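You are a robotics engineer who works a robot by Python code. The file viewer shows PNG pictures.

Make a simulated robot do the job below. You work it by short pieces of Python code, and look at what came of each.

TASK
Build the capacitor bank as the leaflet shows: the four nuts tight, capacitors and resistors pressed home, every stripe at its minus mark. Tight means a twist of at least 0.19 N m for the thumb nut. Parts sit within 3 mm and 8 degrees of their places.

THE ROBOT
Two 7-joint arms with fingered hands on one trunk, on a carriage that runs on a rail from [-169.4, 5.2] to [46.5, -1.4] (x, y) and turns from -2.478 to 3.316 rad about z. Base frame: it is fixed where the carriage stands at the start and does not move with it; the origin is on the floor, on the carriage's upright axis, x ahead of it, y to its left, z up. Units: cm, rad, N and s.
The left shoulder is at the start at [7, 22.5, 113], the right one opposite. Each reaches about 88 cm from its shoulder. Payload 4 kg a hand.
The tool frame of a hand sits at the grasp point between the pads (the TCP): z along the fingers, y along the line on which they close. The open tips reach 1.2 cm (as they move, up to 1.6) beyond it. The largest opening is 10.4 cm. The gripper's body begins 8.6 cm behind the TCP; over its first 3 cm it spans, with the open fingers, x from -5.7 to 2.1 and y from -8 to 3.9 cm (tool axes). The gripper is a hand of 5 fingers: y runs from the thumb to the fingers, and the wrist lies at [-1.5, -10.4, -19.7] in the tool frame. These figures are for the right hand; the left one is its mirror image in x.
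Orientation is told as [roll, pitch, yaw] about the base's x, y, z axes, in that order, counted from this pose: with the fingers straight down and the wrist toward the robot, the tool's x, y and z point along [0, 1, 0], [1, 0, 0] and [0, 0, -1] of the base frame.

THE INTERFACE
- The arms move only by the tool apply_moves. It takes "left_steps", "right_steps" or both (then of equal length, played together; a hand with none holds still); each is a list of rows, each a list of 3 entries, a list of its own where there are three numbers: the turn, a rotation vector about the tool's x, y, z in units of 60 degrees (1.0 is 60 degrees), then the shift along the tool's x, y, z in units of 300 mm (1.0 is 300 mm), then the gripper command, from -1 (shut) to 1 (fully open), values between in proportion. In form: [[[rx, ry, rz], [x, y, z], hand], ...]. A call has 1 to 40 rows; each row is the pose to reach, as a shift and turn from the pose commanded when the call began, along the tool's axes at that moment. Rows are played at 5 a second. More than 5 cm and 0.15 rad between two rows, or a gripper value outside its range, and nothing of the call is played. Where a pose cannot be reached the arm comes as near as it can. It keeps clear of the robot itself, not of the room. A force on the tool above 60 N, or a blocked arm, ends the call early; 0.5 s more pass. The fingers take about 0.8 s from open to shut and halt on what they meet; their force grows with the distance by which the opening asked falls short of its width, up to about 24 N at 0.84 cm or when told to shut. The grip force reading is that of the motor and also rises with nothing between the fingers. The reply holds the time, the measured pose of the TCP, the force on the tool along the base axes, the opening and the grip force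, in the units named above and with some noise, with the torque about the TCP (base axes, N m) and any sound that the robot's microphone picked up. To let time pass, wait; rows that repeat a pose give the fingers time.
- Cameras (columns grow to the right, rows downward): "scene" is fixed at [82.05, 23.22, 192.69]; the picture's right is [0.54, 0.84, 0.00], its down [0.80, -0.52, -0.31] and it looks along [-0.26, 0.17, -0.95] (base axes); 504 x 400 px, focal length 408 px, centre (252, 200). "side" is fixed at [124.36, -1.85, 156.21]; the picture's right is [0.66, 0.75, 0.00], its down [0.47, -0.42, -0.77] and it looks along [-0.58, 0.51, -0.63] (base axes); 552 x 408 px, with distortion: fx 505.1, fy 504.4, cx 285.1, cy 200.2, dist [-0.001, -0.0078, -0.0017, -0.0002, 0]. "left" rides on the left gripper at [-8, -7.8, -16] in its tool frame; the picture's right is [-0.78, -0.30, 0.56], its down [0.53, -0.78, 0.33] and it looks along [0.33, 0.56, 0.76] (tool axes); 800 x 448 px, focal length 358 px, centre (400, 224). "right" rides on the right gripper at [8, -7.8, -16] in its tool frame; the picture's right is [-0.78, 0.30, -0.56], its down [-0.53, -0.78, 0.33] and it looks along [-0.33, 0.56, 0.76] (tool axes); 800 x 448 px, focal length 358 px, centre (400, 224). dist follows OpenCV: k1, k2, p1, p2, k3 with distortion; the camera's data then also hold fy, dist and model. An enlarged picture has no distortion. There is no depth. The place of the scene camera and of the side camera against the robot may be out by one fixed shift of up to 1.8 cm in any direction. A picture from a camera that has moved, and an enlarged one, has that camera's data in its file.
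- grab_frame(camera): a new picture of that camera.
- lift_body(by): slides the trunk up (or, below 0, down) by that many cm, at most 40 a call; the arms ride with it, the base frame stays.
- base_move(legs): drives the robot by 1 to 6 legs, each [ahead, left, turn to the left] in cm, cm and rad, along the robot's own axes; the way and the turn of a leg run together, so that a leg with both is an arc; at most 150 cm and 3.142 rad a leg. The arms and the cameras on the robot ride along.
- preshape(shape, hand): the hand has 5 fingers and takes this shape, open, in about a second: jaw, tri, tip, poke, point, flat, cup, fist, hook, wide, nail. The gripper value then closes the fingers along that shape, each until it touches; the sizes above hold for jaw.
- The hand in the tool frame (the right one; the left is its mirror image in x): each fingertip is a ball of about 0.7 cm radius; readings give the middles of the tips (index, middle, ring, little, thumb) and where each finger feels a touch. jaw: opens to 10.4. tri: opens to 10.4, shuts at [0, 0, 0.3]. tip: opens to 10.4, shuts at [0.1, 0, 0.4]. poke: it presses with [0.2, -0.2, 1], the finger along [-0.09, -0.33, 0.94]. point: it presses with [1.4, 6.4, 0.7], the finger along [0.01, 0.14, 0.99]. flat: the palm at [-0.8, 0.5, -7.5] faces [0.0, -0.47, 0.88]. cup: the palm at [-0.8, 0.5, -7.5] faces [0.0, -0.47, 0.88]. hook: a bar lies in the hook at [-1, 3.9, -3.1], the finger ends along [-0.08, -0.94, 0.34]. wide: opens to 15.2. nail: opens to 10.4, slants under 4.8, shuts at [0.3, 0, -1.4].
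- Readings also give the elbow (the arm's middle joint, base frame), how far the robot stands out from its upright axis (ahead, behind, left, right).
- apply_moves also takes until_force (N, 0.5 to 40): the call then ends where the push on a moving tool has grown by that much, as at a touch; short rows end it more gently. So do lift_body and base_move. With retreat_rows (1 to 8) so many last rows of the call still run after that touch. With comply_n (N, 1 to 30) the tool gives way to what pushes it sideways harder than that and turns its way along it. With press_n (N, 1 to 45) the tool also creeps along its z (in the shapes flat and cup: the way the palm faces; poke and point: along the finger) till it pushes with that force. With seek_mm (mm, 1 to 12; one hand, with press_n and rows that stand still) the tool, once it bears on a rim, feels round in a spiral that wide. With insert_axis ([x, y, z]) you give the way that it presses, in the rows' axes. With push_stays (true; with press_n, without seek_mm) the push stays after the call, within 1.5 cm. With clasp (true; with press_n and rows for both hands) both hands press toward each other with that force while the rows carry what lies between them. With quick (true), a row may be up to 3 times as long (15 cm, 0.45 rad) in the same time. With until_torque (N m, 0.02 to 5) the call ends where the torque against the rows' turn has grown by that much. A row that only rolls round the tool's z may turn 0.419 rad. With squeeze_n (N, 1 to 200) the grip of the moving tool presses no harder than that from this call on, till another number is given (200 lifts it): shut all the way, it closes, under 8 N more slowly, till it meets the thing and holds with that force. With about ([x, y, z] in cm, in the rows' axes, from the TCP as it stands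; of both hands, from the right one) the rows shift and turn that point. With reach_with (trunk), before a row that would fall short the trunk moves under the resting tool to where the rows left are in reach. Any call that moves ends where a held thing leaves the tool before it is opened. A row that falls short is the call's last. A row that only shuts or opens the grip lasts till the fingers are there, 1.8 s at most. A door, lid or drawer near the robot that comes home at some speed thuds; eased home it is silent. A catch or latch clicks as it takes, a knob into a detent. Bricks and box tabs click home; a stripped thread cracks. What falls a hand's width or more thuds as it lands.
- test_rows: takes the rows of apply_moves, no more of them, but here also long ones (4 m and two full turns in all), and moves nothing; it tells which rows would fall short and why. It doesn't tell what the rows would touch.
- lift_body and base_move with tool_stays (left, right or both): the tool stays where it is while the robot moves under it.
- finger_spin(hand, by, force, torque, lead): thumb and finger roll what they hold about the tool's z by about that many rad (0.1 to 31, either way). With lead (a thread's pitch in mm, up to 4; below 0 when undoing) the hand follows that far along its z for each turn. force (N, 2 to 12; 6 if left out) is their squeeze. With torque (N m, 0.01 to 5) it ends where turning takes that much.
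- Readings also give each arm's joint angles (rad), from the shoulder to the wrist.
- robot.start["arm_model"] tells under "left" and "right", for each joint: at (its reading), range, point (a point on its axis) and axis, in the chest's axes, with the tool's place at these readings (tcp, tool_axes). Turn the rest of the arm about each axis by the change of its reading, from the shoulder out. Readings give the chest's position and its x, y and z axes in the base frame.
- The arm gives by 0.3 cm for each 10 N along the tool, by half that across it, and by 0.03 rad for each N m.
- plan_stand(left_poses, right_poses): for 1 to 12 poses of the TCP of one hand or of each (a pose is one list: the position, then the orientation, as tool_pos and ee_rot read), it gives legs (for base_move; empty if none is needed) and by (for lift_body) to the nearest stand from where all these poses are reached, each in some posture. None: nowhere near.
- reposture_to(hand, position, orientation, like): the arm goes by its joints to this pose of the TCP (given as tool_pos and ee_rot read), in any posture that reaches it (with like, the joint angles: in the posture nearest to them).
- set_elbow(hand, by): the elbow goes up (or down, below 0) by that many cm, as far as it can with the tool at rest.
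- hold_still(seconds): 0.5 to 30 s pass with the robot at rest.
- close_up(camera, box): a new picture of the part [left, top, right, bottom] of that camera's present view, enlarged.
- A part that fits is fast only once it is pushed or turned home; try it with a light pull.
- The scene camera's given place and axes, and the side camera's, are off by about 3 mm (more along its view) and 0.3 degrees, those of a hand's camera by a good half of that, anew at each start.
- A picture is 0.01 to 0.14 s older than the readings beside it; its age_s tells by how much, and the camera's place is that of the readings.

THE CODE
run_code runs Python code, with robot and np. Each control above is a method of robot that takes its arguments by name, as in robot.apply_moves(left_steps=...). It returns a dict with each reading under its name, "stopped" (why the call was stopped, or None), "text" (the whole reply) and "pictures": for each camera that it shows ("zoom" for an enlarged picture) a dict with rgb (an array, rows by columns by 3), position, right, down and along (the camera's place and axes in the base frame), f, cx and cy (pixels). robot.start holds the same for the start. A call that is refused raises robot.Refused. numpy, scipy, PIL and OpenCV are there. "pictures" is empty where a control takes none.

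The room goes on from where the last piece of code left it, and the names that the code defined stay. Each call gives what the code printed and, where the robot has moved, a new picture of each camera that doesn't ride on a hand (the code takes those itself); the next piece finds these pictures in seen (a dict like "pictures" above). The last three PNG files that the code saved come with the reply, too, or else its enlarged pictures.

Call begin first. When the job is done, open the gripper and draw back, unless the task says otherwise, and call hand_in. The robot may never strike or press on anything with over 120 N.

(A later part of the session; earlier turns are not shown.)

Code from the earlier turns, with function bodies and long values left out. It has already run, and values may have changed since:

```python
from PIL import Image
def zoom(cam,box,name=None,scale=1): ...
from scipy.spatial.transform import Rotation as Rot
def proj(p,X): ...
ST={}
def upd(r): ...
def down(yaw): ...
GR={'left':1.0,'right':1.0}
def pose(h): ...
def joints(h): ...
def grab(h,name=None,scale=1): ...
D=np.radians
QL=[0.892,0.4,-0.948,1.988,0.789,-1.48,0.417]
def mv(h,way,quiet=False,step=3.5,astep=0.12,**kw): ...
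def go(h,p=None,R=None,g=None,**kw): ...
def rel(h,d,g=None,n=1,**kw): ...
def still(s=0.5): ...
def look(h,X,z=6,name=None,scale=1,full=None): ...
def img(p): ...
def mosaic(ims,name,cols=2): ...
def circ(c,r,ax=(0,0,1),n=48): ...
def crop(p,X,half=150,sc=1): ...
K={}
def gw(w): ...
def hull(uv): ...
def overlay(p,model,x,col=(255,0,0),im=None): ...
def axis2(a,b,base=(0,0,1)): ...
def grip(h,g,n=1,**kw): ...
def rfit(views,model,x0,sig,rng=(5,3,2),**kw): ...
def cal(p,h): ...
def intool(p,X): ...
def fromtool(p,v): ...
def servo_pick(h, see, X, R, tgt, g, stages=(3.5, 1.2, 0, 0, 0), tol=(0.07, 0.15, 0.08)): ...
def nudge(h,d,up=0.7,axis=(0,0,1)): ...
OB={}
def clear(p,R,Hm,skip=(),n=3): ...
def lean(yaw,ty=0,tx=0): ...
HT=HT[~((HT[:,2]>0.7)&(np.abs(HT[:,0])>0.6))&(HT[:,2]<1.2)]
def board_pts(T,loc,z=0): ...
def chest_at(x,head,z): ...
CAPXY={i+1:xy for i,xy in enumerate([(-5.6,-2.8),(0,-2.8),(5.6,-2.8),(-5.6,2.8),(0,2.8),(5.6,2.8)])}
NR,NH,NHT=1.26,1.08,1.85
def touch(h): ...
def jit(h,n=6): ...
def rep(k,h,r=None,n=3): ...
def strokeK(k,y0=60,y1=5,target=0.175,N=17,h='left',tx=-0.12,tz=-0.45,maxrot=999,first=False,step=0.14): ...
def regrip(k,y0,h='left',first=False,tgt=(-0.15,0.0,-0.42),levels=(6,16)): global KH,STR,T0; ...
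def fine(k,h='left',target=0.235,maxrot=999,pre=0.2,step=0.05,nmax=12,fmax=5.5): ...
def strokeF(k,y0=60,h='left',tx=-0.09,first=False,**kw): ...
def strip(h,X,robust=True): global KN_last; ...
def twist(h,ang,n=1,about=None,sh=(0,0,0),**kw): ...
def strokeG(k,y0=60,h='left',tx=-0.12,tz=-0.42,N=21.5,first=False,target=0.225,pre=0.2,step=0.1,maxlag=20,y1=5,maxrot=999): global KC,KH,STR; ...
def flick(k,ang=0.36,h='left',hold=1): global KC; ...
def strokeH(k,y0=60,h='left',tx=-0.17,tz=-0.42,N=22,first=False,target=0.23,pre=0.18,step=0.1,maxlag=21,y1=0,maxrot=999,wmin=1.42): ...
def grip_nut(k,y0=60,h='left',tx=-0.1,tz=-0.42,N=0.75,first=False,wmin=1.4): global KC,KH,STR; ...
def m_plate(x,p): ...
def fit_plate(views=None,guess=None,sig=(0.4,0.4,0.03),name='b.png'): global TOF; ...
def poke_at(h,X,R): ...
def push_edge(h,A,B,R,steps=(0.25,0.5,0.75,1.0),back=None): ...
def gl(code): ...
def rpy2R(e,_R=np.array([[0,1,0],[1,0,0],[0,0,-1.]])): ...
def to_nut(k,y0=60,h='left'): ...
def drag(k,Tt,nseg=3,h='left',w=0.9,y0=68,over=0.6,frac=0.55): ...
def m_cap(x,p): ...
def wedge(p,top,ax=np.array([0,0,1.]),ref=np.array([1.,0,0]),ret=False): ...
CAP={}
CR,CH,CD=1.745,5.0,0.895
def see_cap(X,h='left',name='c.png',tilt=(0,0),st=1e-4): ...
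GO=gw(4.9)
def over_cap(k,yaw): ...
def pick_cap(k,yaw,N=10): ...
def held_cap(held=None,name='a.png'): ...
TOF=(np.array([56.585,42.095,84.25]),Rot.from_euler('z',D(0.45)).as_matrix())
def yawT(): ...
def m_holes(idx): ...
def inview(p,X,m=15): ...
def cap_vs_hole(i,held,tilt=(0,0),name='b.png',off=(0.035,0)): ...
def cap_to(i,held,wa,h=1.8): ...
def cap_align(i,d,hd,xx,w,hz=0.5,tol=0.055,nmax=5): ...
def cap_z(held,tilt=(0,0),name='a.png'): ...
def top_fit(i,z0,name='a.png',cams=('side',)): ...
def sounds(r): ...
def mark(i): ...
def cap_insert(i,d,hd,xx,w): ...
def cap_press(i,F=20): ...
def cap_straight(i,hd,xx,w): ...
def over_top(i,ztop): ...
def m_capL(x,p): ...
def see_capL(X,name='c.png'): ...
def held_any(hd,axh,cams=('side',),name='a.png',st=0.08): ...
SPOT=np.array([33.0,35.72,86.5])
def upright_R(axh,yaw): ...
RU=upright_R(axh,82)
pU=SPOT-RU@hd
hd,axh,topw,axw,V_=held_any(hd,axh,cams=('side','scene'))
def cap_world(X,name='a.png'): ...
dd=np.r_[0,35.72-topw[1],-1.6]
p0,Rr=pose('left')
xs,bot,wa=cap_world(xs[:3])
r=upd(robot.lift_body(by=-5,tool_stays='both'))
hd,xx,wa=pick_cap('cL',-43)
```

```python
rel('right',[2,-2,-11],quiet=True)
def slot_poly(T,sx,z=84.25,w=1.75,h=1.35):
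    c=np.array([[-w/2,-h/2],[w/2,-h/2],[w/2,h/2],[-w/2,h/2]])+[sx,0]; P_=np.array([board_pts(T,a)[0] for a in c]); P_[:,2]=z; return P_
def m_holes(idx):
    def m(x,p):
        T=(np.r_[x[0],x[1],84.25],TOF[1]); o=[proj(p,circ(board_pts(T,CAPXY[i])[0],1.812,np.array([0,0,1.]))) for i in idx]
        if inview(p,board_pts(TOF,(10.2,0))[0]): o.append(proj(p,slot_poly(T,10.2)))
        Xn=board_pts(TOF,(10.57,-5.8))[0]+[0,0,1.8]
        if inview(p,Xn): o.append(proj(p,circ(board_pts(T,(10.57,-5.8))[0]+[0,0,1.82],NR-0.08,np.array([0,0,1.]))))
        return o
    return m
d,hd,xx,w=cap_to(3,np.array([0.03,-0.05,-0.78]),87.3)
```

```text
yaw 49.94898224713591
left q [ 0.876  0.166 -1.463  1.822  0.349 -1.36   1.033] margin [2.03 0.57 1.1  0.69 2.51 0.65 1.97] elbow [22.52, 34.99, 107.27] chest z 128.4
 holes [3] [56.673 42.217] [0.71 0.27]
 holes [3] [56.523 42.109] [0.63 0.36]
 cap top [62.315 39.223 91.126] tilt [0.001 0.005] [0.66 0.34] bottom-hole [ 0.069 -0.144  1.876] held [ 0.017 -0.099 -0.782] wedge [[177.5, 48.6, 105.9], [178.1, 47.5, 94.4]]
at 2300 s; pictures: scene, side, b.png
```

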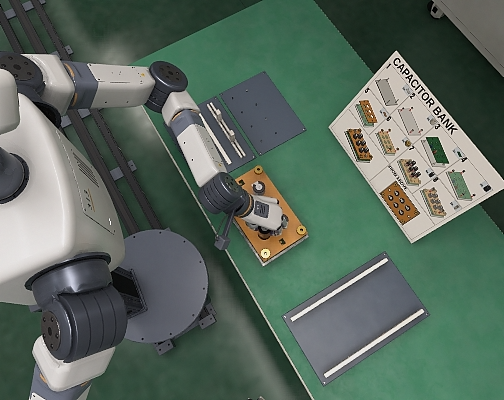

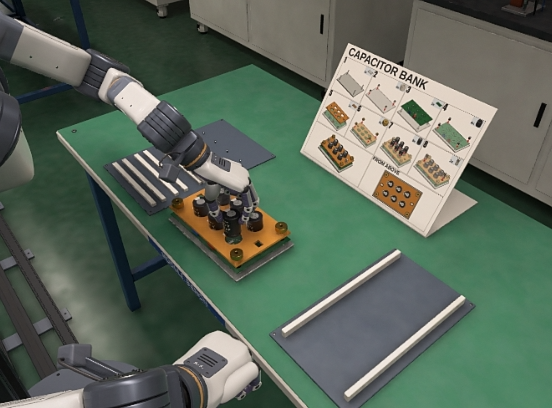

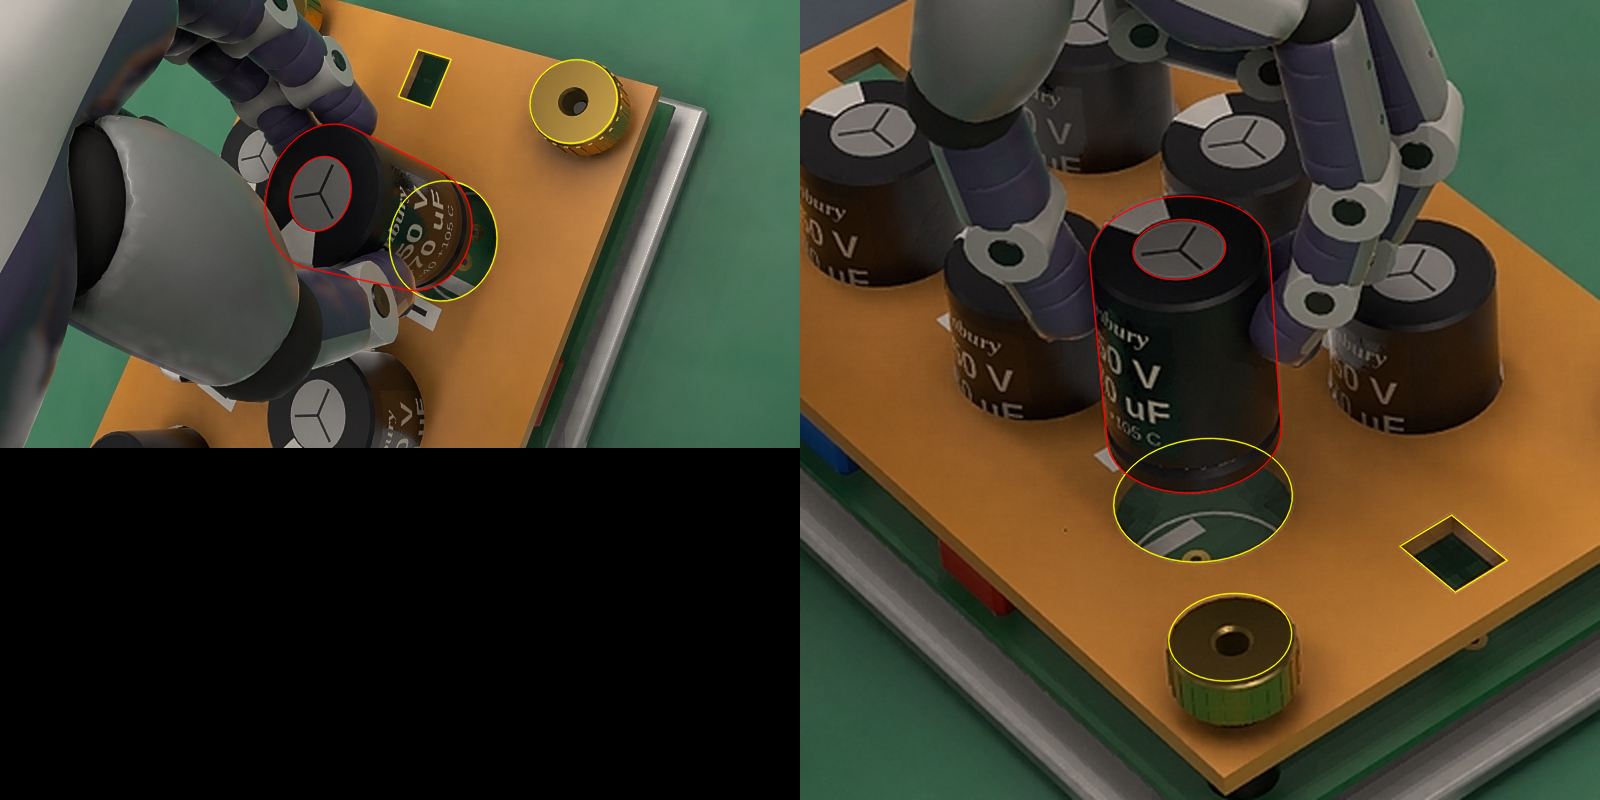

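```python
KH=hd.copy(); twist('left',-D(2.6),n=1,quiet=True); still()
d,hd,xx,w=cap_vs_hole(3,hd)
ok,d,hd,xx,w=cap_insert(3,d,hd,xx,w)
Ht=board_pts(TOF,np.array(CAPXY[3])+[0.06,0])[0]
if ok and np.hypot(*(xx[:2]-Ht[:2]))<0.16 and d[2]<-1.4 and abs(w[0][0]-180.4)<3: print(cap_press(3))
```

```text
holes [3] [56.688 41.863] [0.8  0.36]
 holes [3] [56.522 42.108] [0.6  0.37]
 cap top [62.328 39.202 91.135] tilt [0.    0.003] [0.69 0.39] bottom-hole [ 0.085 -0.154  1.885] held [-0.024 -0.145 -0.877] wedge [[180.4, 48.8, 103.1], [180.3, 47.5, 94.0]]
 holes [3] [56.507 42.009] [0.68 0.33]
 holes [3] [56.514 42.102] [0.51 0.37]
 cap top [62.29  39.389 89.712] tilt [0.002 0.009] [0.61 0.43] bottom-hole [0.036 0.006 0.462] held [ 0.057 -0.055 -0.691] wedge [[179.8, 48.5, 101.4], [180.8, 48.0, 92.5]]
[0.09, 0.25, -0.65]
 holes [3] [56.6   42.008] [0.65 0.35]
 holes [3] [56.515 42.107] [0.53 0.35]
 cap top [62.135 39.355 88.227] tilt [-0.003  0.003] [0.53 0.29] bottom-hole [-0.094 -0.    -1.023] held [ 0.042 -0.074 -0.739] wedge [[180.2, 48.5, 95.3], [180.2, 47.3, 94.0]]
t=2309.2 left p=[62.33, 39.33, 86.83] rpy=[-0.002, 0.001, 0.917] F=[-0.8, 0.1, 0.8] T=[-0.01, -0.02, -0.03] w=2.77 ff=10.0 STOP:stopped in row 9 (left hand): the force on the tool changed by as much as was asked; the commanded pose now lies on the row's line, as far along as the tool got | left_touch: [[-0.77, 1.38, 0.42], [0.71, 1.51, 0.44], -, -, [0.02, -1.78, 0.32]] / left joints allow a turn about the tool's z of: [2.793, -1.047] / stopped in row 9 (left hand): the force on the tool changed by as much as was asked; the commanded pose now lies on the row's line, as far along as the tool got
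[0.13, 0.43, 0.75] []
 holes [3] [56.558 42.083] [0.66 0.29]
 holes [3] [56.511 42.107] [0.56 0.38]
 cap top [62.305 39.303 87.717] tilt [ 0.006 -0.008] [0.55 0.31] bottom-hole [ 0.032  0.004 -1.532] held [-0.069 -0.117 -0.868] wedge [[179.9, 48.5, 94.1], [180.1, 47.3, 95.9]]
  slot 3 top [62.31  39.246 87.867] [0.59 0.38] wedge [179.7]
t=2318.5 left p=[62.45, 39.29, 88.37] rpy=[-0.005, -0.006, 0.921] F=[0.1, 0.7, 1.7] T=[0.0, 0.02, -0.05] w=0.00 ff=8.1 STOP:stopped in row 18 (left hand): the force on the tool changed by as much as was asked; the commanded pose now lies on the row's line, as far along as the tool got | left joints allow a turn about the tool's z of: [2.793, -1.047] / heard: snap / stopped in row 18 (left hand): the force on the tool changed by as much as was asked; the commanded pose now lies on the row's line, as far along as the tool got
['heard: snap'] [] [0.67, 0.56, 2.5] [62.29, 39.3, 88.51]
  slot 3 top [62.249 39.241 87.253] [0.54 0.34] wedge [179.6]
True
at 2320 s; pictures: scene, side, b.png, a.png
```

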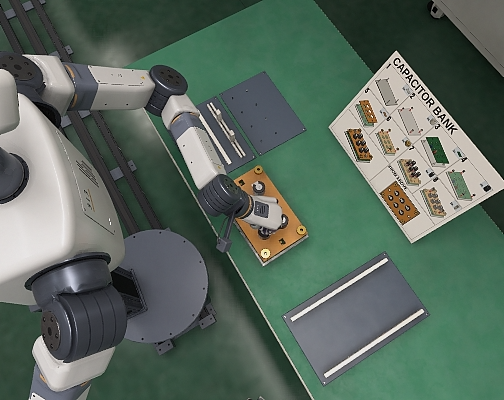

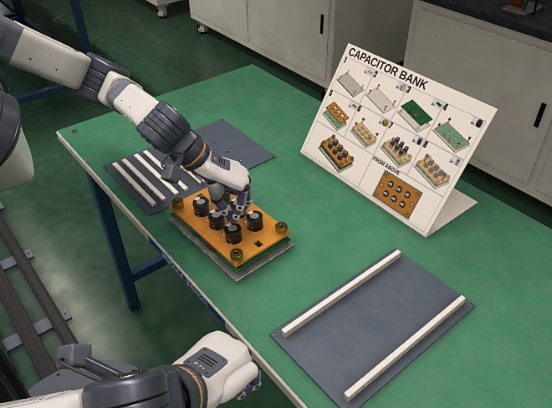

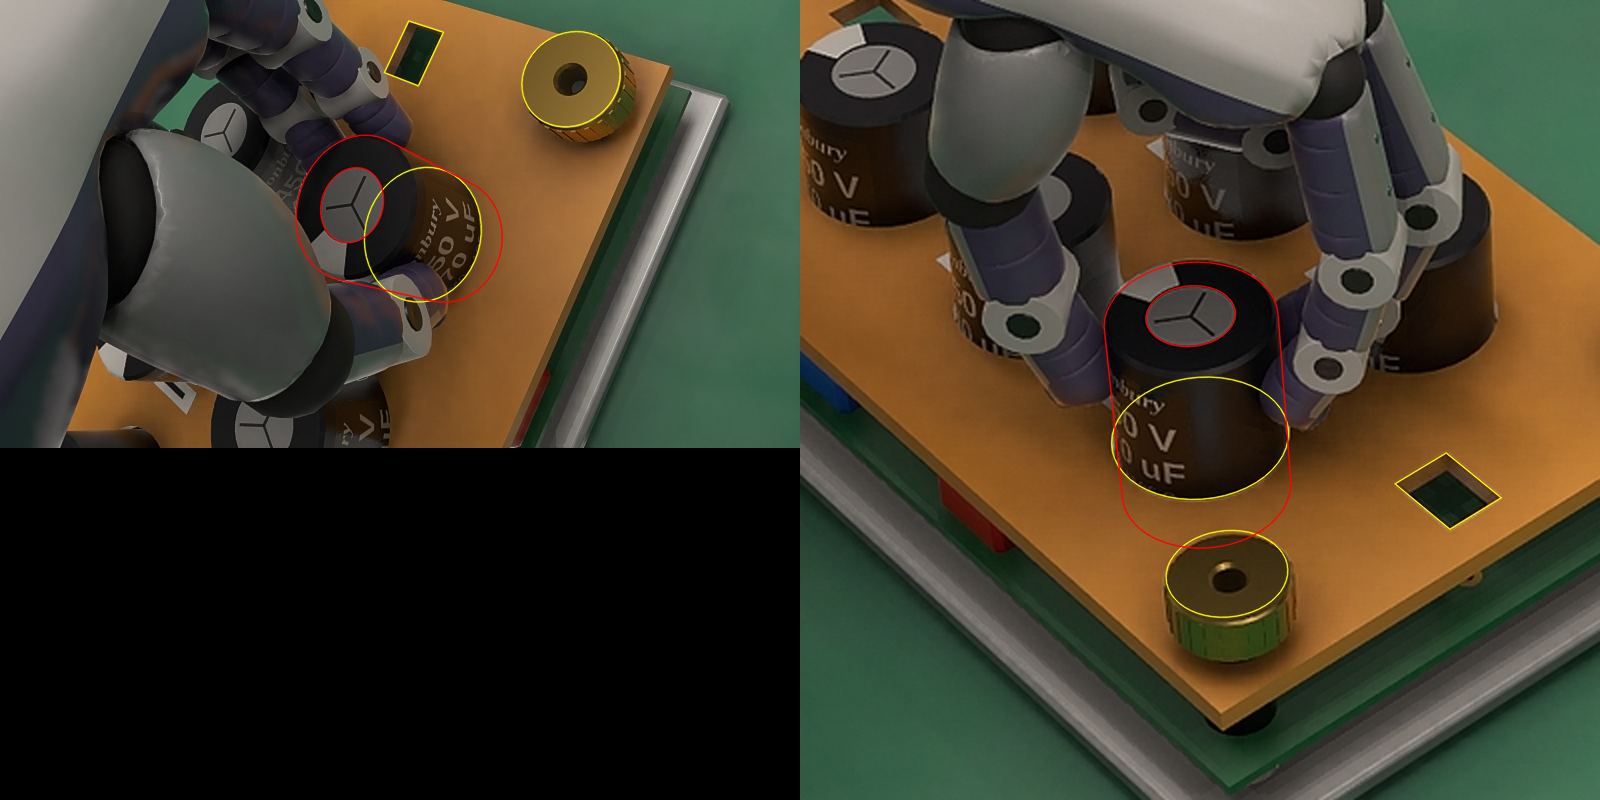

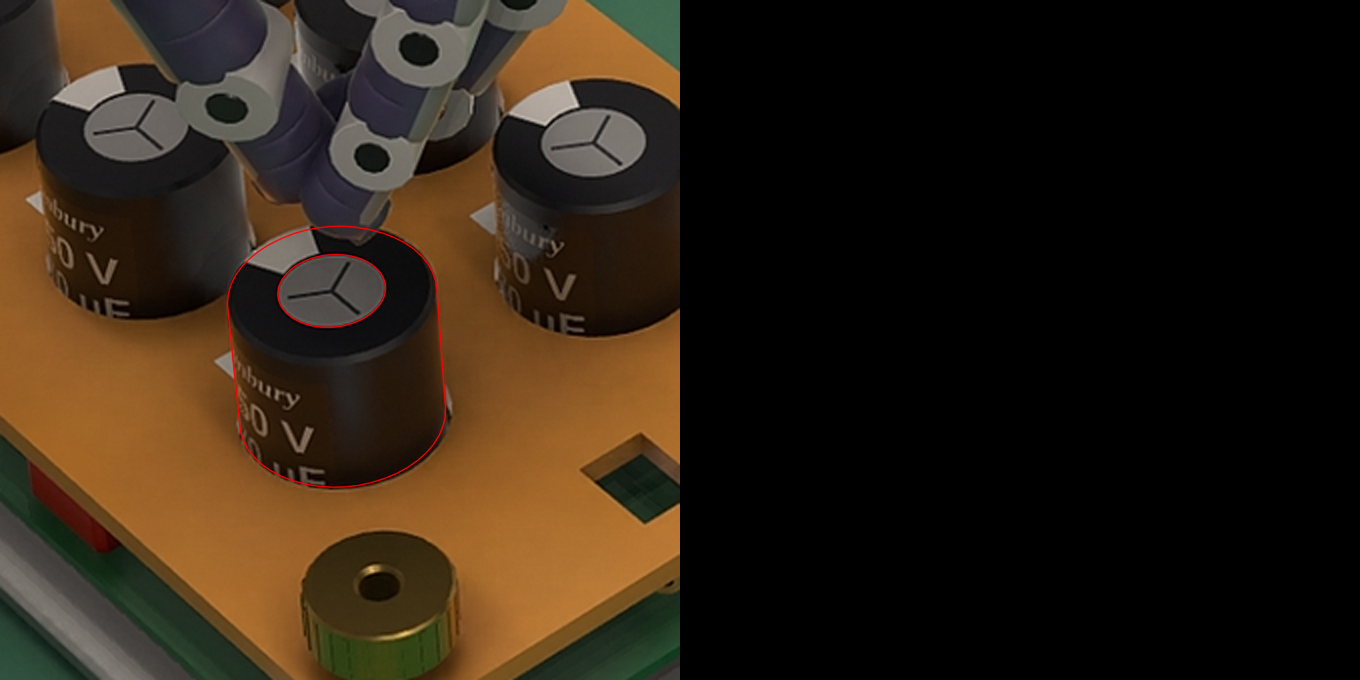

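```python
rel('left',[0,0,5],quiet=True); go('left',[58,56,98],down(D(30)),gw(3),quiet=True)
r=upd(robot.preshape(shape='tip',hand='left')); GR['left']=1; grip('left',gw(3.2),quiet=True)
RW,RT,RH=1.6,1.2,4.5
def boxR(x): 
    ax=axis2(x[3],x[4]); v=np.cross([0,0,1],ax); return Rot.from_rotvec(v).as_matrix()@Rot.from_euler('z',x[5]).as_matrix()
def m_res(x,p,ch=0.08):
    Rb=boxR(x); w_,t_,h_=x[6]/2,x[7]/2,x[8]
    ring=lambda a,b,c,z:np.array([[sx*(a-c*k),sy*(b-c*(1-k)),z] for sx,sy,k in((1,1,0),(1,1,1),(-1,1,1),(-1,1,0),(-1,-1,0),(-1,-1,1),(1,-1,1),(1,-1,0))])
    P_=np.vstack([ring(w_-ch,t_-ch,0.02,0),ring(w_,t_,ch,-ch),ring(w_,t_,ch,-h_+ch),ring(w_-ch,t_-ch,0.02,-h_)])
    return [hull(proj(p,x[:3]+P_@Rb.T))]
RES={}; ims=[]
for k in('r1','r2'):
    c=K[k]-[0,0,2.2]; vs=[crop(look(cm,c),c,130,3) for cm in('side','scene')]
    xs,q=rfit(vs,m_res,np.r_[K[k],0,0,-0.03,RW,RT,RH],[0.12,0.12,0.12,0.003,0.003,0.04,0.08,0.08,0.1],N=150); print(k,xs,q); RES[k]=xs; ims+=[overlay(v,m_res,xs) for v in vs]
mosaic(ims,'a.png',4); im=Image.open('a.png'); im.resize((im.width//2,im.height//2),Image.LANCZOS).save('a.png')
l1=zoom('side',[318,130,362,163]); l2=zoom('side',[340,148,384,181]); mosaic([l1['rgb'],l2['rgb']],'b.png')
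```

```text
r1 [32.235 47.497 85.894  0.003  0.001  0.005  1.56   1.159  4.397] [0.42 0.48]
r2 [24.314 47.709 85.942  0.001 -0.002 -0.066  1.537  1.22   4.308] [0.35 0.34]
at 2325 s; pictures: scene, side, a.png, b.png
```

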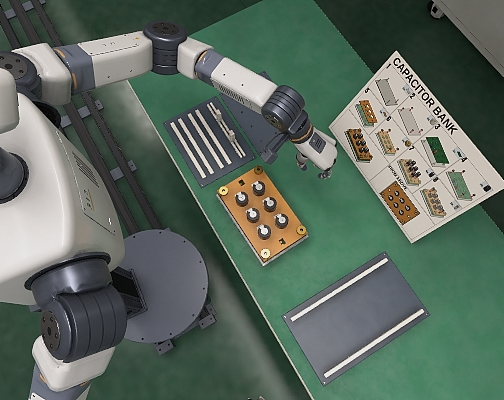

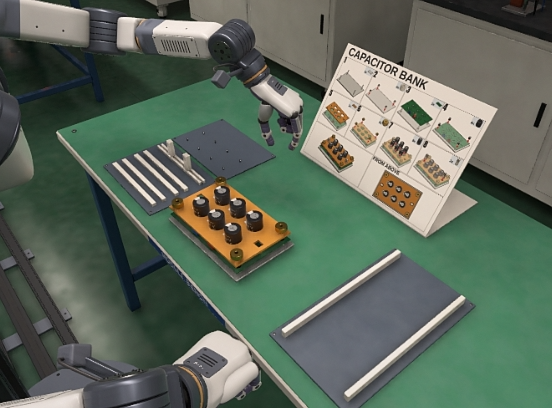

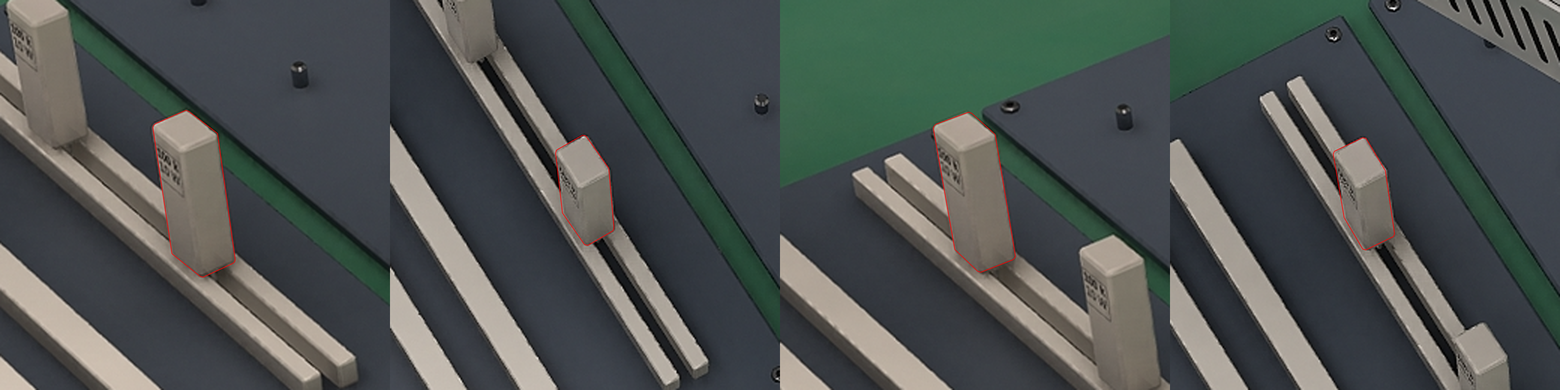

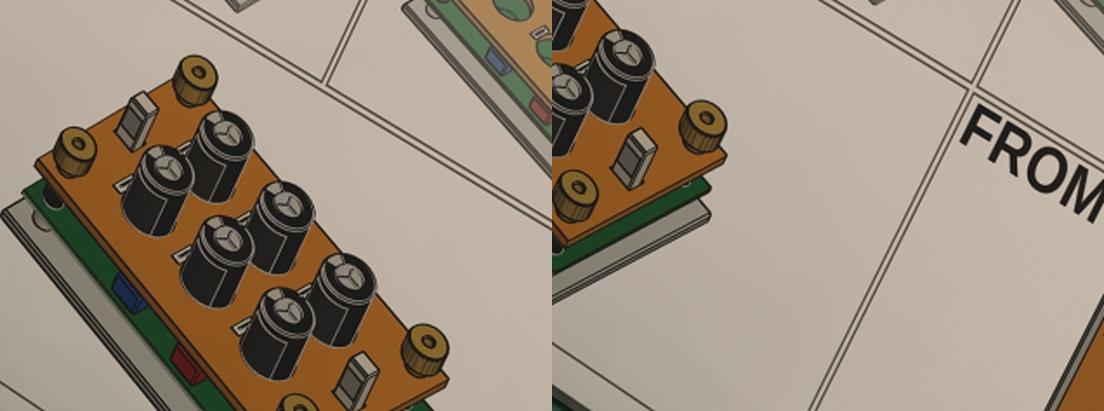

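```python
import inspect
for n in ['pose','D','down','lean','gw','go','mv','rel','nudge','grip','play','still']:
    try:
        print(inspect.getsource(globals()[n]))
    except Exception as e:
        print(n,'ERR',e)
print(np.round(HT,1).tolist()[:60], len(HT))
a=look('side',[28,47.5,84],z=5); b=look('side',[56.5,42,85],z=3.2); c=look('scene',[56.5,42,85],z=4.5)
mosaic([img(a),img(b),img(c)],'a.png',2)
```

```text
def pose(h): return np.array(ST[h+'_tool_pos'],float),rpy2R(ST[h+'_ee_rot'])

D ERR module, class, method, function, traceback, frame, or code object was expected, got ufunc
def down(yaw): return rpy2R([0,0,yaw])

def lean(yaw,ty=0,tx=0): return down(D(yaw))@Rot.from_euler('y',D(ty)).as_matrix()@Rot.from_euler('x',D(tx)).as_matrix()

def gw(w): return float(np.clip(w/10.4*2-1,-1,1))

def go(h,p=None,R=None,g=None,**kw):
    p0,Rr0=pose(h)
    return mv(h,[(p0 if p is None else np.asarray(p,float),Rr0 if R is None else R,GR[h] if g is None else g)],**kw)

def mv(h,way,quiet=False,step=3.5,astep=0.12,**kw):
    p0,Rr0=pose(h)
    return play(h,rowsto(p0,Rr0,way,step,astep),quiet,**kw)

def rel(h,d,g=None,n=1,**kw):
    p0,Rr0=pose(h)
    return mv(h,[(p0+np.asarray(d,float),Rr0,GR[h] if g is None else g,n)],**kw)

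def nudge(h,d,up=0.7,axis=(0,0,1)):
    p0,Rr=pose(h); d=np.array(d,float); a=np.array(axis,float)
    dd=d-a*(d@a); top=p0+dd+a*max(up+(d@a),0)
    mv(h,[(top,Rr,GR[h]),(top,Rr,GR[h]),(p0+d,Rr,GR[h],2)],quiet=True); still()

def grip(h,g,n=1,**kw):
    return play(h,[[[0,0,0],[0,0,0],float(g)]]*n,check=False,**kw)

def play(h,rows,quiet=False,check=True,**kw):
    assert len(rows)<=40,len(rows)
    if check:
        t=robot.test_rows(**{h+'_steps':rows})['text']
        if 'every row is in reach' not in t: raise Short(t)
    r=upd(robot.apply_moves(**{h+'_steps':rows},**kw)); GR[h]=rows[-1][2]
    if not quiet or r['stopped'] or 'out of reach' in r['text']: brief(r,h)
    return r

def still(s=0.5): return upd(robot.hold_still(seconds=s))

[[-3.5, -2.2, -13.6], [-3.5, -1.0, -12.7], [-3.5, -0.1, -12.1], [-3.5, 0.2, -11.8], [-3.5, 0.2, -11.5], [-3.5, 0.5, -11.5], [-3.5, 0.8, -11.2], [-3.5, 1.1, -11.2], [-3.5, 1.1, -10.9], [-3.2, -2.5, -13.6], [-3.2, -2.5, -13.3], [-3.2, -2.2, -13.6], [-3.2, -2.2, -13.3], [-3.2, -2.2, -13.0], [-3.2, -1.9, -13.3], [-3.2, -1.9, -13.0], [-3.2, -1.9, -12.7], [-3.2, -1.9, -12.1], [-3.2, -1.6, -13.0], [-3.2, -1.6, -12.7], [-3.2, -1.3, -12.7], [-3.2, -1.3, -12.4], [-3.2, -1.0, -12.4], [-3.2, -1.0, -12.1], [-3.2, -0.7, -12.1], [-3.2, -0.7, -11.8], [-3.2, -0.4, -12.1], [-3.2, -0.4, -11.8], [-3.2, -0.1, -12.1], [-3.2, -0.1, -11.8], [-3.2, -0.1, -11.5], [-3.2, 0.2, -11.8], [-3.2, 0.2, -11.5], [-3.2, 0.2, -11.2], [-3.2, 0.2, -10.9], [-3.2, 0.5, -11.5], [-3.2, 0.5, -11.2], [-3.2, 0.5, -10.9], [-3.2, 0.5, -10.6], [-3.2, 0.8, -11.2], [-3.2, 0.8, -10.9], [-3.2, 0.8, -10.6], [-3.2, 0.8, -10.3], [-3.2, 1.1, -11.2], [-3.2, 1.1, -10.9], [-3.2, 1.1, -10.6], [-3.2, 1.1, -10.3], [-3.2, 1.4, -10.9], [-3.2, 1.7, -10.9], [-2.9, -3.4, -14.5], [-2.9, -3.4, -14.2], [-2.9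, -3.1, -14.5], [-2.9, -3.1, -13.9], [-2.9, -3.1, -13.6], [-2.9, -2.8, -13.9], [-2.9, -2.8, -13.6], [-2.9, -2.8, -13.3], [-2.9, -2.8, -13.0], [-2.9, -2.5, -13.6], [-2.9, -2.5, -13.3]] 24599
at 2325 s; pictures: a.png
```

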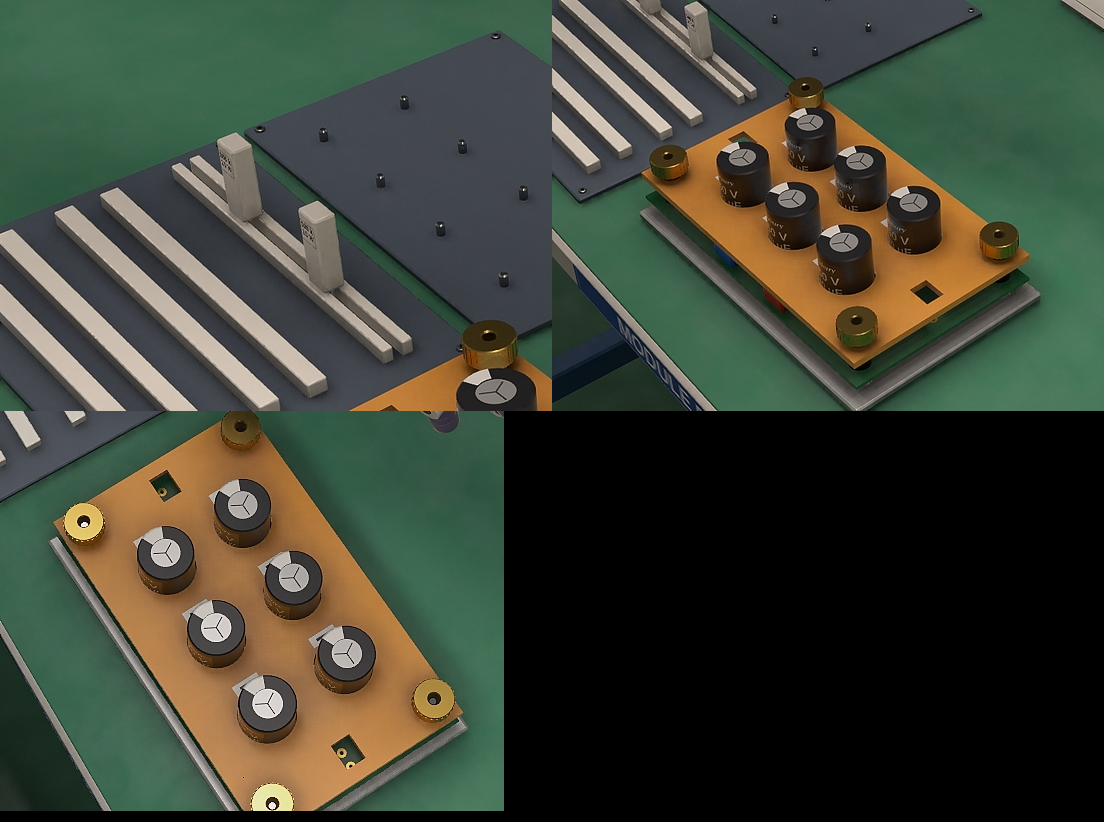

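```python
print(QL)
print(ST['text'])
ch=chest_at(43.96,-1.2,82,128.4) if False else None
for yaw in (0,90):
    R=down(D(yaw))
    for nm,p in [('r1',[32.3,47.5,85.4]),('r2',[24.3,47.7,85.4]),('sL',[46.39,42.01,86.55]),('sR',[66.78,42.18,86.55])]:
        print(yaw,nm,clear(np.array(p),R,HT,skip=(nm,)))
print(HT.min(0),HT.max(0))
low=HT[HT[:,2]>-2.5]; print(low.min(0),low.max(0))
```

```text
[0.892, 0.4, -0.948, 1.988, 0.789, -1.48, 0.417]
time: 2325.0
left_tool_pos: [57.95, 56.15, 98.19]
left_ee_rot: [0.0, -0.002, 0.528]
left_contact_force: [0.3, -0.5, 0.5]
left_mean force: [0.33, 0.13, 0.06]
left_torque: [0.0, 0.01, 0.01]
left_gripper_width: 3.29
left_finger_force: 0.1
left_shape: tip
left_fingertips: [[-0.02, 2.11, 0.39], [0.89, -0.44, -4.78], [2.5, -0.63, -5.49], [3.61, -0.82, -6.19], [0.01, -2.28, 0.17]]
left_joint angles: [1.114, 0.291, -1.239, 1.477, 0.997, -1.066, 0.195]
left_elbow: [18.29, 39.5, 114.57]
right_tool_pos: [93.88, 14.13, 96.77]
right_ee_rot: [0.053, -0.165, 1.875]
right_contact_force: [-0.1, 0.0, 0.2]
right_mean force: [-0.11, -0.18, 0.1]
right_torque: [-0.02, 0.0, 0.01]
right_gripper_width: 0.01
right_finger_force: 0.0
right_shape: poke
right_fingertips: [[0.35, 0.15, 0.29], [-0.92, -0.44, -4.72], [-2.47, -0.71, -5.49], [-3.71, -0.81, -6.21], [0.56, -0.28, -4.1]]
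right_joint angles: [-0.812, 0.408, 1.133, 2.112, 1.628, -1.415, -0.941]
right_elbow: [79.43, -20.95, 106.98]
left joints allow a turn about the tool's z of: [1.571, -2.443]
trunk travel left (down, up): [-78.0, 16.0]
robot x, y, heading: [43.96, -1.2, 1.432]
stands out: [65.1, 37.7, 235.5, 61.6]
chest position: [44.07, -1.24, 128.63]
chest axes: [[0.1373, 0.9905, 0.0], [-0.9905, 0.1373, 0.0], [0.0, 0.0, 1.0]]
(x, head, z)
0 r1 [(2.8, 'rails', [-0.2, -2.8, 1.1]), (3.01, 'r2', [0.4, -4.0, -1.0]), (3.85, 'rack', [-0.2, -2.8, 1.1])]
0 r2 [(2.8, 'rails', [-0.2, -2.8, 1.1]), (3.34, 'r1', [-0.2, 3.8, -1.0]), (3.85, 'rack', [-0.2, -2.8, 1.1])]
0 sL [(0.46, 'k1', [-0.8, 3.5, -0.7]), (0.5, 'k4', [1.0, 3.2, -0.7]), (1.2, 'orange', [-0.2, 2.3, 1.1])]
0 sR [(0.06, 'k6', [1.0, -4.0, -0.7]), (0.63, 'k3', [-0.8, -3.4, -1.0]), (1.2, 'orange', [-0.2, -2.8, 1.1])]
90 r1 [(2.8, 'rails', [-0.2, -2.8, 1.1]), (3.48, 'pegs', [0.1, 2.6, 1.1]), (3.85, 'rack', [-0.2, -2.8, 1.1])]
90 r2 [(2.8, 'rails', [-0.2, -2.8, 1.1]), (3.42, 'pegs', [0.1, 2.6, 1.1]), (3.85, 'rack', [-0.2, -2.8, 1.1])]
90 sL [(1.2, 'orange', [-0.2, -2.8, 1.1]), (1.21, 's1', [0.7, -3.7, -0.4]), (1.32, 's2', [0.1, 3.5, -0.4])]
90 sR [(1.2, 'orange', [-0.2, -2.8, 1.1]), (1.28, 's4', [0.1, -3.4, -0.1]), (1.31, 's3', [-0.2, 3.5, -0.4])]
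[-11.    -16.885 -26.175] [7.996 4.4   1.1  ]
[-1.4 -4.3 -2.5] [1.  4.1 1.1]
at 2325 s; pictures: none, as the robot has not moved
```

```python
for w_ in (1.6,1.0,2.8):
    r=grip('left',gw(w_),quiet=True); r=still(); print(w_,r['left_gripper_width'],r['left_fingertips'][0],r['left_fingertips'][4])
RR=down(0)
go('left',[32.3,47.6,94],RR,gw(2.8)); still()
def see_res(X,x0=None,name='a.png',cams=('left','side'),sig=None,z=(2.5,6)):
    X=np.array(X,float); c=X[:3]-[0,0,2.0]
    V=[look('left',c,z=z[0]) if cm=='left' else crop(look(cm,c,z=z[1]),c,150,2) for cm in cams]
    return V
V_=see_res(RES['r1'][:3])
mosaic([overlay(p,m_res,RES['r1']) for p in V_],'a.png')
```

```text
1.6 1.42 [0.01, 1.48, 0.44] [0.04, -1.58, 0.24]
1.0 0.86 [-0.06, 1.2, 0.39] [0.0, -1.16, 0.34]
2.8 2.67 [0.07, 2.1, 0.42] [0.03, -2.2, 0.22]
t=2332.2 left p=[32.43, 47.91, 93.75] rpy=[0.003, -0.004, -0.002] F=[-0.5, -0.3, 0.1] T=[-0.03, -0.03, 0.02] w=2.68 ff=0.1 | left joints allow a turn about the tool's z of: [2.618, -3.142]
at 2333 s; pictures: scene, side, a.png
```

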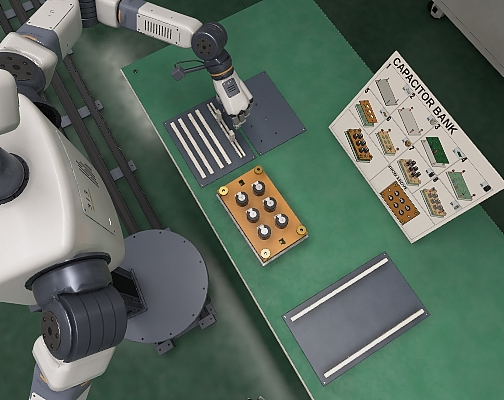

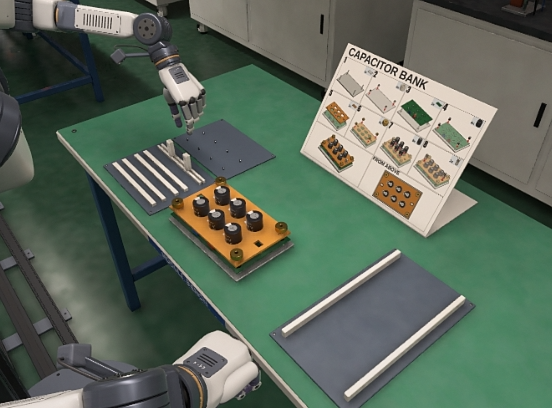

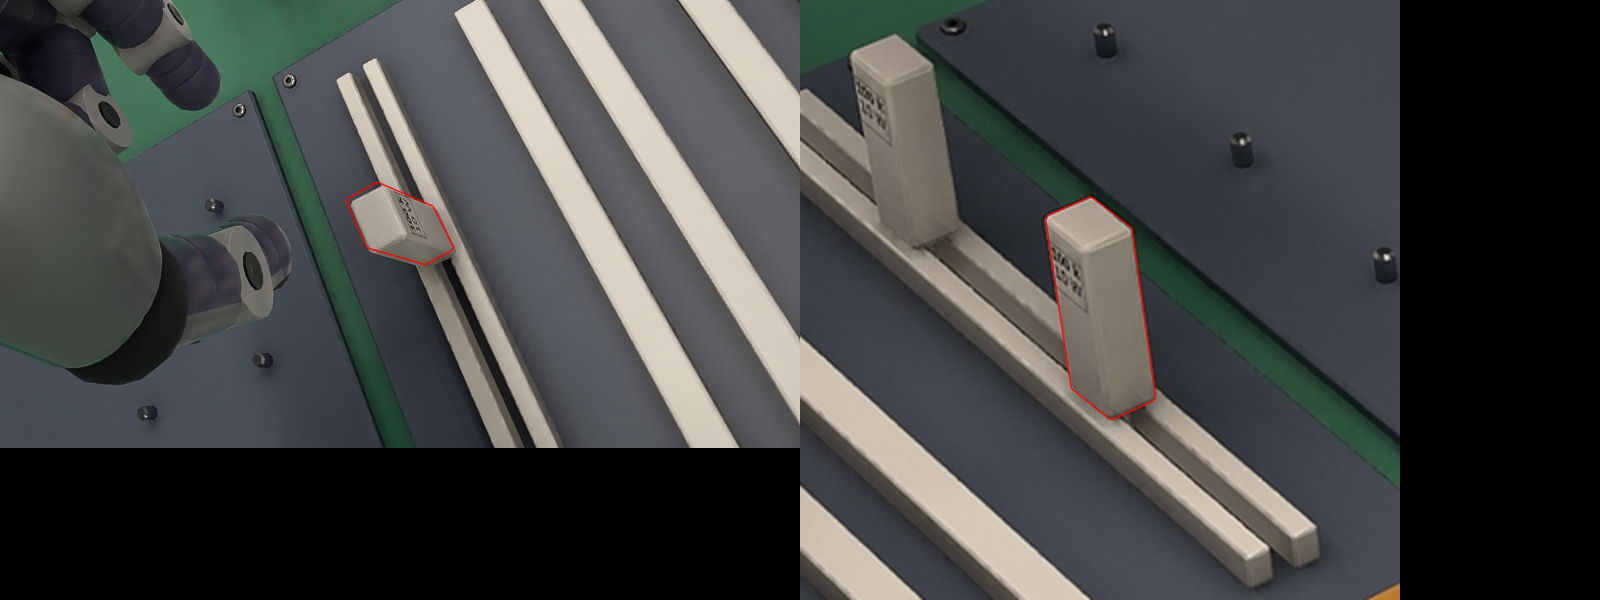

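```python
RD=np.array([1.58,1.19,4.4])
def m_res2(x,p):
    # silhouette + top face outline
    Rb=boxR(x); w_,t_=x[6]/2-0.05,x[7]/2-0.05
    top=np.array([[-w_,-t_,0],[w_,-t_,0],[w_,t_,0],[-w_,t_,0]])+[0,0,-0.02]
    return m_res(x,p)
xs,q=rfit([V_[1]],m_res,RES['r1'],[0.2,0.2,0.05,1e-3,1e-3,0.1,0.1,0.1,0.05],N=100); print('side',xs,q)
xh,q=rfit([V_[0]],m_res,RES['r1'],[0.3,0.3,0.05,1e-3,1e-3,0.1,0.1,0.1,0.05],N=100); print('hand',xh,q)
mosaic([overlay(V_[0],m_res,xh),overlay(V_[1],m_res,xs)],'a.png')
```

```text
side [32.236 47.487 85.888  0.003  0.001 -0.013  1.573  1.176  4.382] [0.88 0.25]
hand [32.078 47.436 85.92   0.003  0.    -0.032  1.57   1.159  4.392] [0.88 0.16]
at 2333 s; pictures: a.png
```

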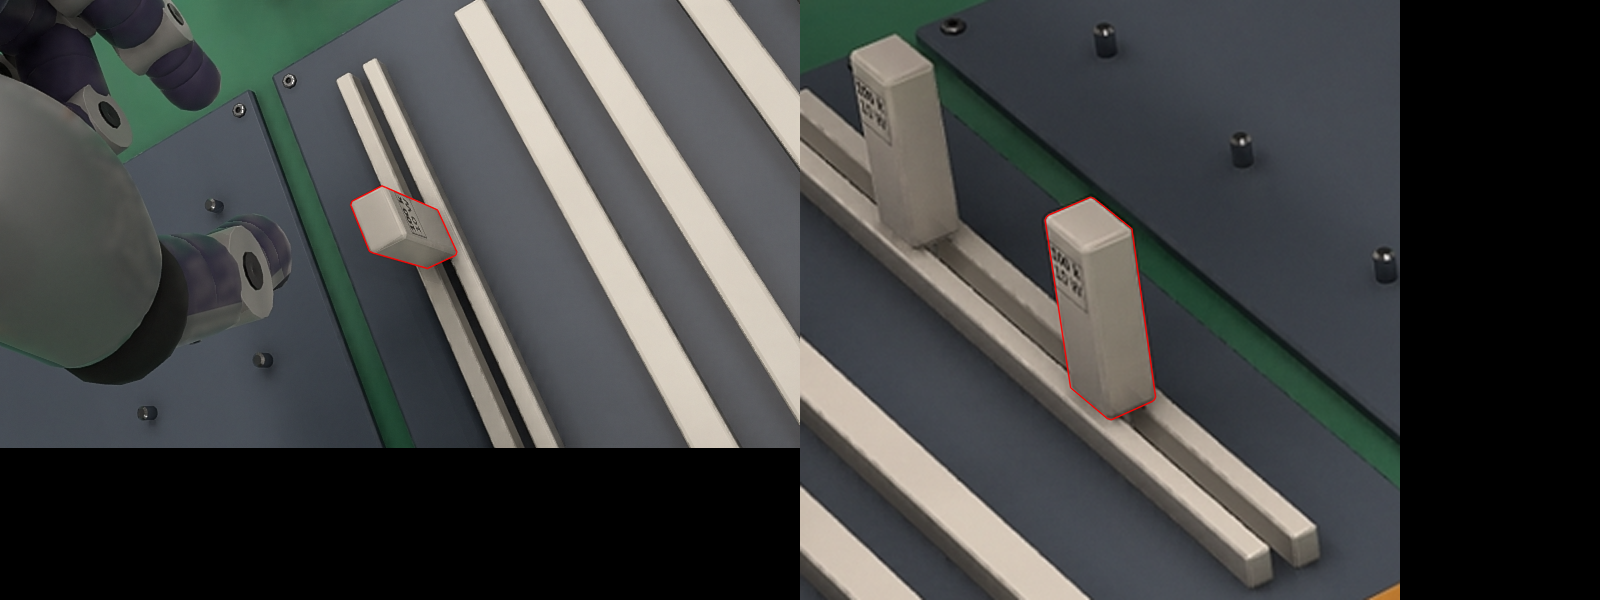

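```python
RD=np.array([1.575,1.17,4.39])
def mk_see(yaw0):
    def see(X):
        X=np.array(X[:3],float); p=look('left',X-[0,0,1.8],z=3)
        x0=np.r_[X,0,0,yaw0,RD]
        xx,q=rfit([p],m_res,x0,[0.25,0.25,0.06,1e-3,1e-3,0.05,1e-3,1e-3,1e-3],N=100)
        mosaic([overlay(p,m_res,xx)],'a.png',1); print('   yaw %.1f'%np.degrees(xx[5]))
        return xx,q,p
    return see
RR=down(D(-1.0))
xx,pz=servo_pick('left',mk_see(-0.02),[32.08,47.44,85.9],RR,[0.02,-0.06,-0.6],gw(2.9),stages=(4.0,2.0,0,0,0),tol=(0.07,0.1,0.15))
print(touch('left'),ST['left_mean force'])
ps=crop(look('side',xx[:3]-[0,0,1.5],z=6),xx[:3]-[0,0,1.5],150,2); Image.fromarray(img(ps)).save('b.png')
```

```text
yaw -1.1
 stage 0 X [31.949 47.29  85.884 -0.001 -0.001] [0.73 0.24] err [ 0.057 -0.173  4.095]
   yaw -1.6
 stage 1 X [32.044 47.457 85.907  0.     0.   ] [0.81 0.16] err [0.014 0.139 2.077]
   yaw -1.5
 stage 2 X [31.982 47.273 85.844 -0.     0.   ] [0.81 0.21] err [-0.004 -0.036 -0.029]
[] [0.03, 0.05, -0.22]
at 2336 s; pictures: scene, side, a.png, b.png
```

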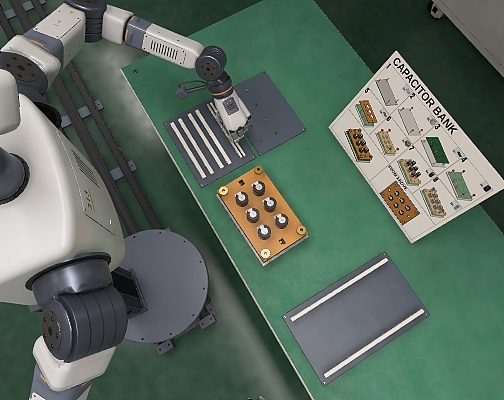

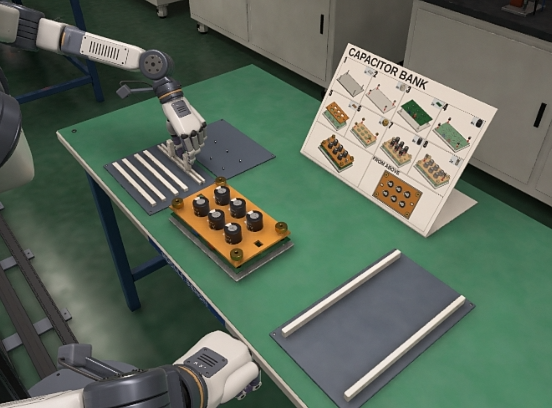

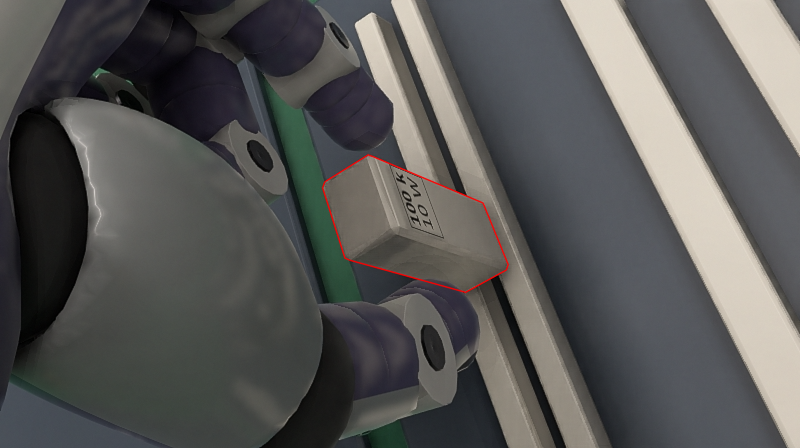

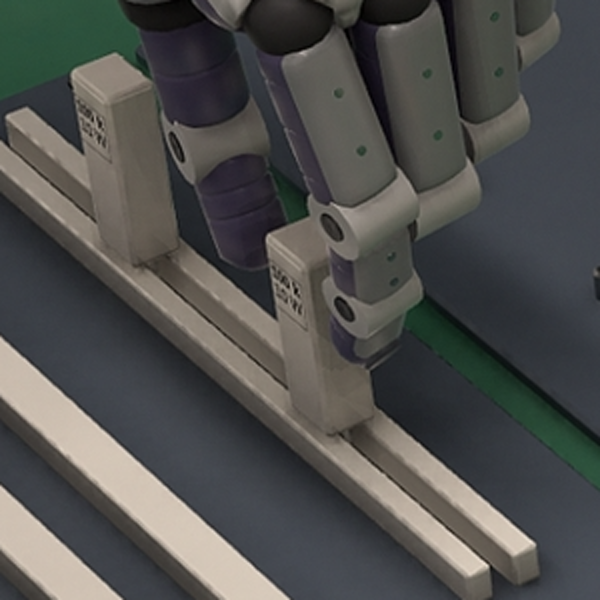

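```python
held0=intool(pz,xx[:3])
r=grip('left',-1,squeeze_n=5); print(touch('left'))
r=grip('left',-1,n=2,squeeze_n=10); r=still(); print(touch('left'),r['left_mean force'],r['left_fingertips'][0],r['left_fingertips'][4],r['left_gripper_width'])
def see_held(held,x0=None,name='a.png',side=True):
    pf=cal(grab('left'),'left'); X=fromtool(pf,held); c=X-[0,0,2]
    ph=look('left',c,z=3); X=fromtool(ph,held); x0=np.r_[X,(0,0,-0.02) if x0 is None else x0,RD]
    xx,q=rfit([ph],m_res,x0,[0.2,0.2,0.1,0.06,0.06,0.08,1e-3,1e-3,1e-3],N=150)
    print(' held',intool(ph,xx[:3]),'tilt/yaw deg',np.degrees(xx[3:6]),q)
    ims=[overlay(ph,m_res,xx)]
    if side:
        ps=crop(look('side',c,z=6),c,150,2); xs,q=rfit([ps],m_res,xx,[0.3,0.3,0.1,0.06,0.06,0.08,1e-3,1e-3,1e-3],N=150); print(' side',xs[:3],np.degrees(xs[3:6]),q); ims.append(overlay(ps,m_res,xs))
    mosaic(ims,name); return intool(ph,xx[:3]),xx
hd,xx=see_held(held0,name='b.png')
rel('left',[0,0,2.4],n=4); r=still(); print(r['left_mean force'],r['left_gripper_width'])
hd,xx=see_held(hd,xx[3:6])
```

```text
t=2337.6 left p=[31.99, 47.37, 85.19] rpy=[0.0, -0.001, -0.019] F=[-0.4, 0.1, -0.6] T=[0.03, 0.03, 0.01] w=1.30 ff=5.2 | left_touch: [[-0.11, 0.75, 0.44], -, -, -, [0.01, -0.76, 0.28]] / left joints allow a turn about the tool's z of: [2.618, -2.967]
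['[[-0.11, 0.75, 0.44], -, -, -, [0.01, -0.76, 0.28]]']
t=2338.5 left p=[32.0, 47.36, 85.19] rpy=[-0.002, -0.001, -0.019] F=[0.5, -0.1, 0.6] T=[0.01, -0.02, 0.02] w=1.23 ff=10.0 | left_touch: [[-0.11, 0.85, 0.39], -, -, -, [0.05, -0.82, 0.35]] / left joints allow a turn about the tool's z of: [2.618, -2.967]
['[[-0.14, 0.82, 0.46], -, -, -, [-0.03, -0.86, 0.35]]'] [0.18, -0.03, 0.43] [-0.13, 1.19, 0.39] [0.02, -1.26, 0.29] 1.23
 held [ 0.054 -0.015 -0.637] tilt/yaw deg [ 1.858  4.718 -4.166] [0.43 0.46]
 side [32.165 47.516 85.848] [ 2.881 -0.656 -1.722] [0.61 0.33]
t=2340.0 left p=[31.99, 47.4, 87.56] rpy=[0.0, -0.001, -0.019] F=[-0.2, 0.2, 0.0] T=[0.01, 0.02, -0.03] w=1.23 ff=9.9 | left_touch: [[-0.08, 0.78, 0.41], -, -, -, [0.06, -0.8, 0.37]] / left joints allow a turn about the tool's z of: [2.618, -2.443]
[-0.22, 0.23, -0.28] 1.23
 held [ 0.033  0.    -0.623] tilt/yaw deg [ 1.693  0.435 -1.128] [0.67 0.37]
 side [32.168 47.472 88.14 ] [ 1.795  0.178 -0.69 ] [0.58 0.23]
at 2341 s; pictures: scene, side, b.png, a.png
```

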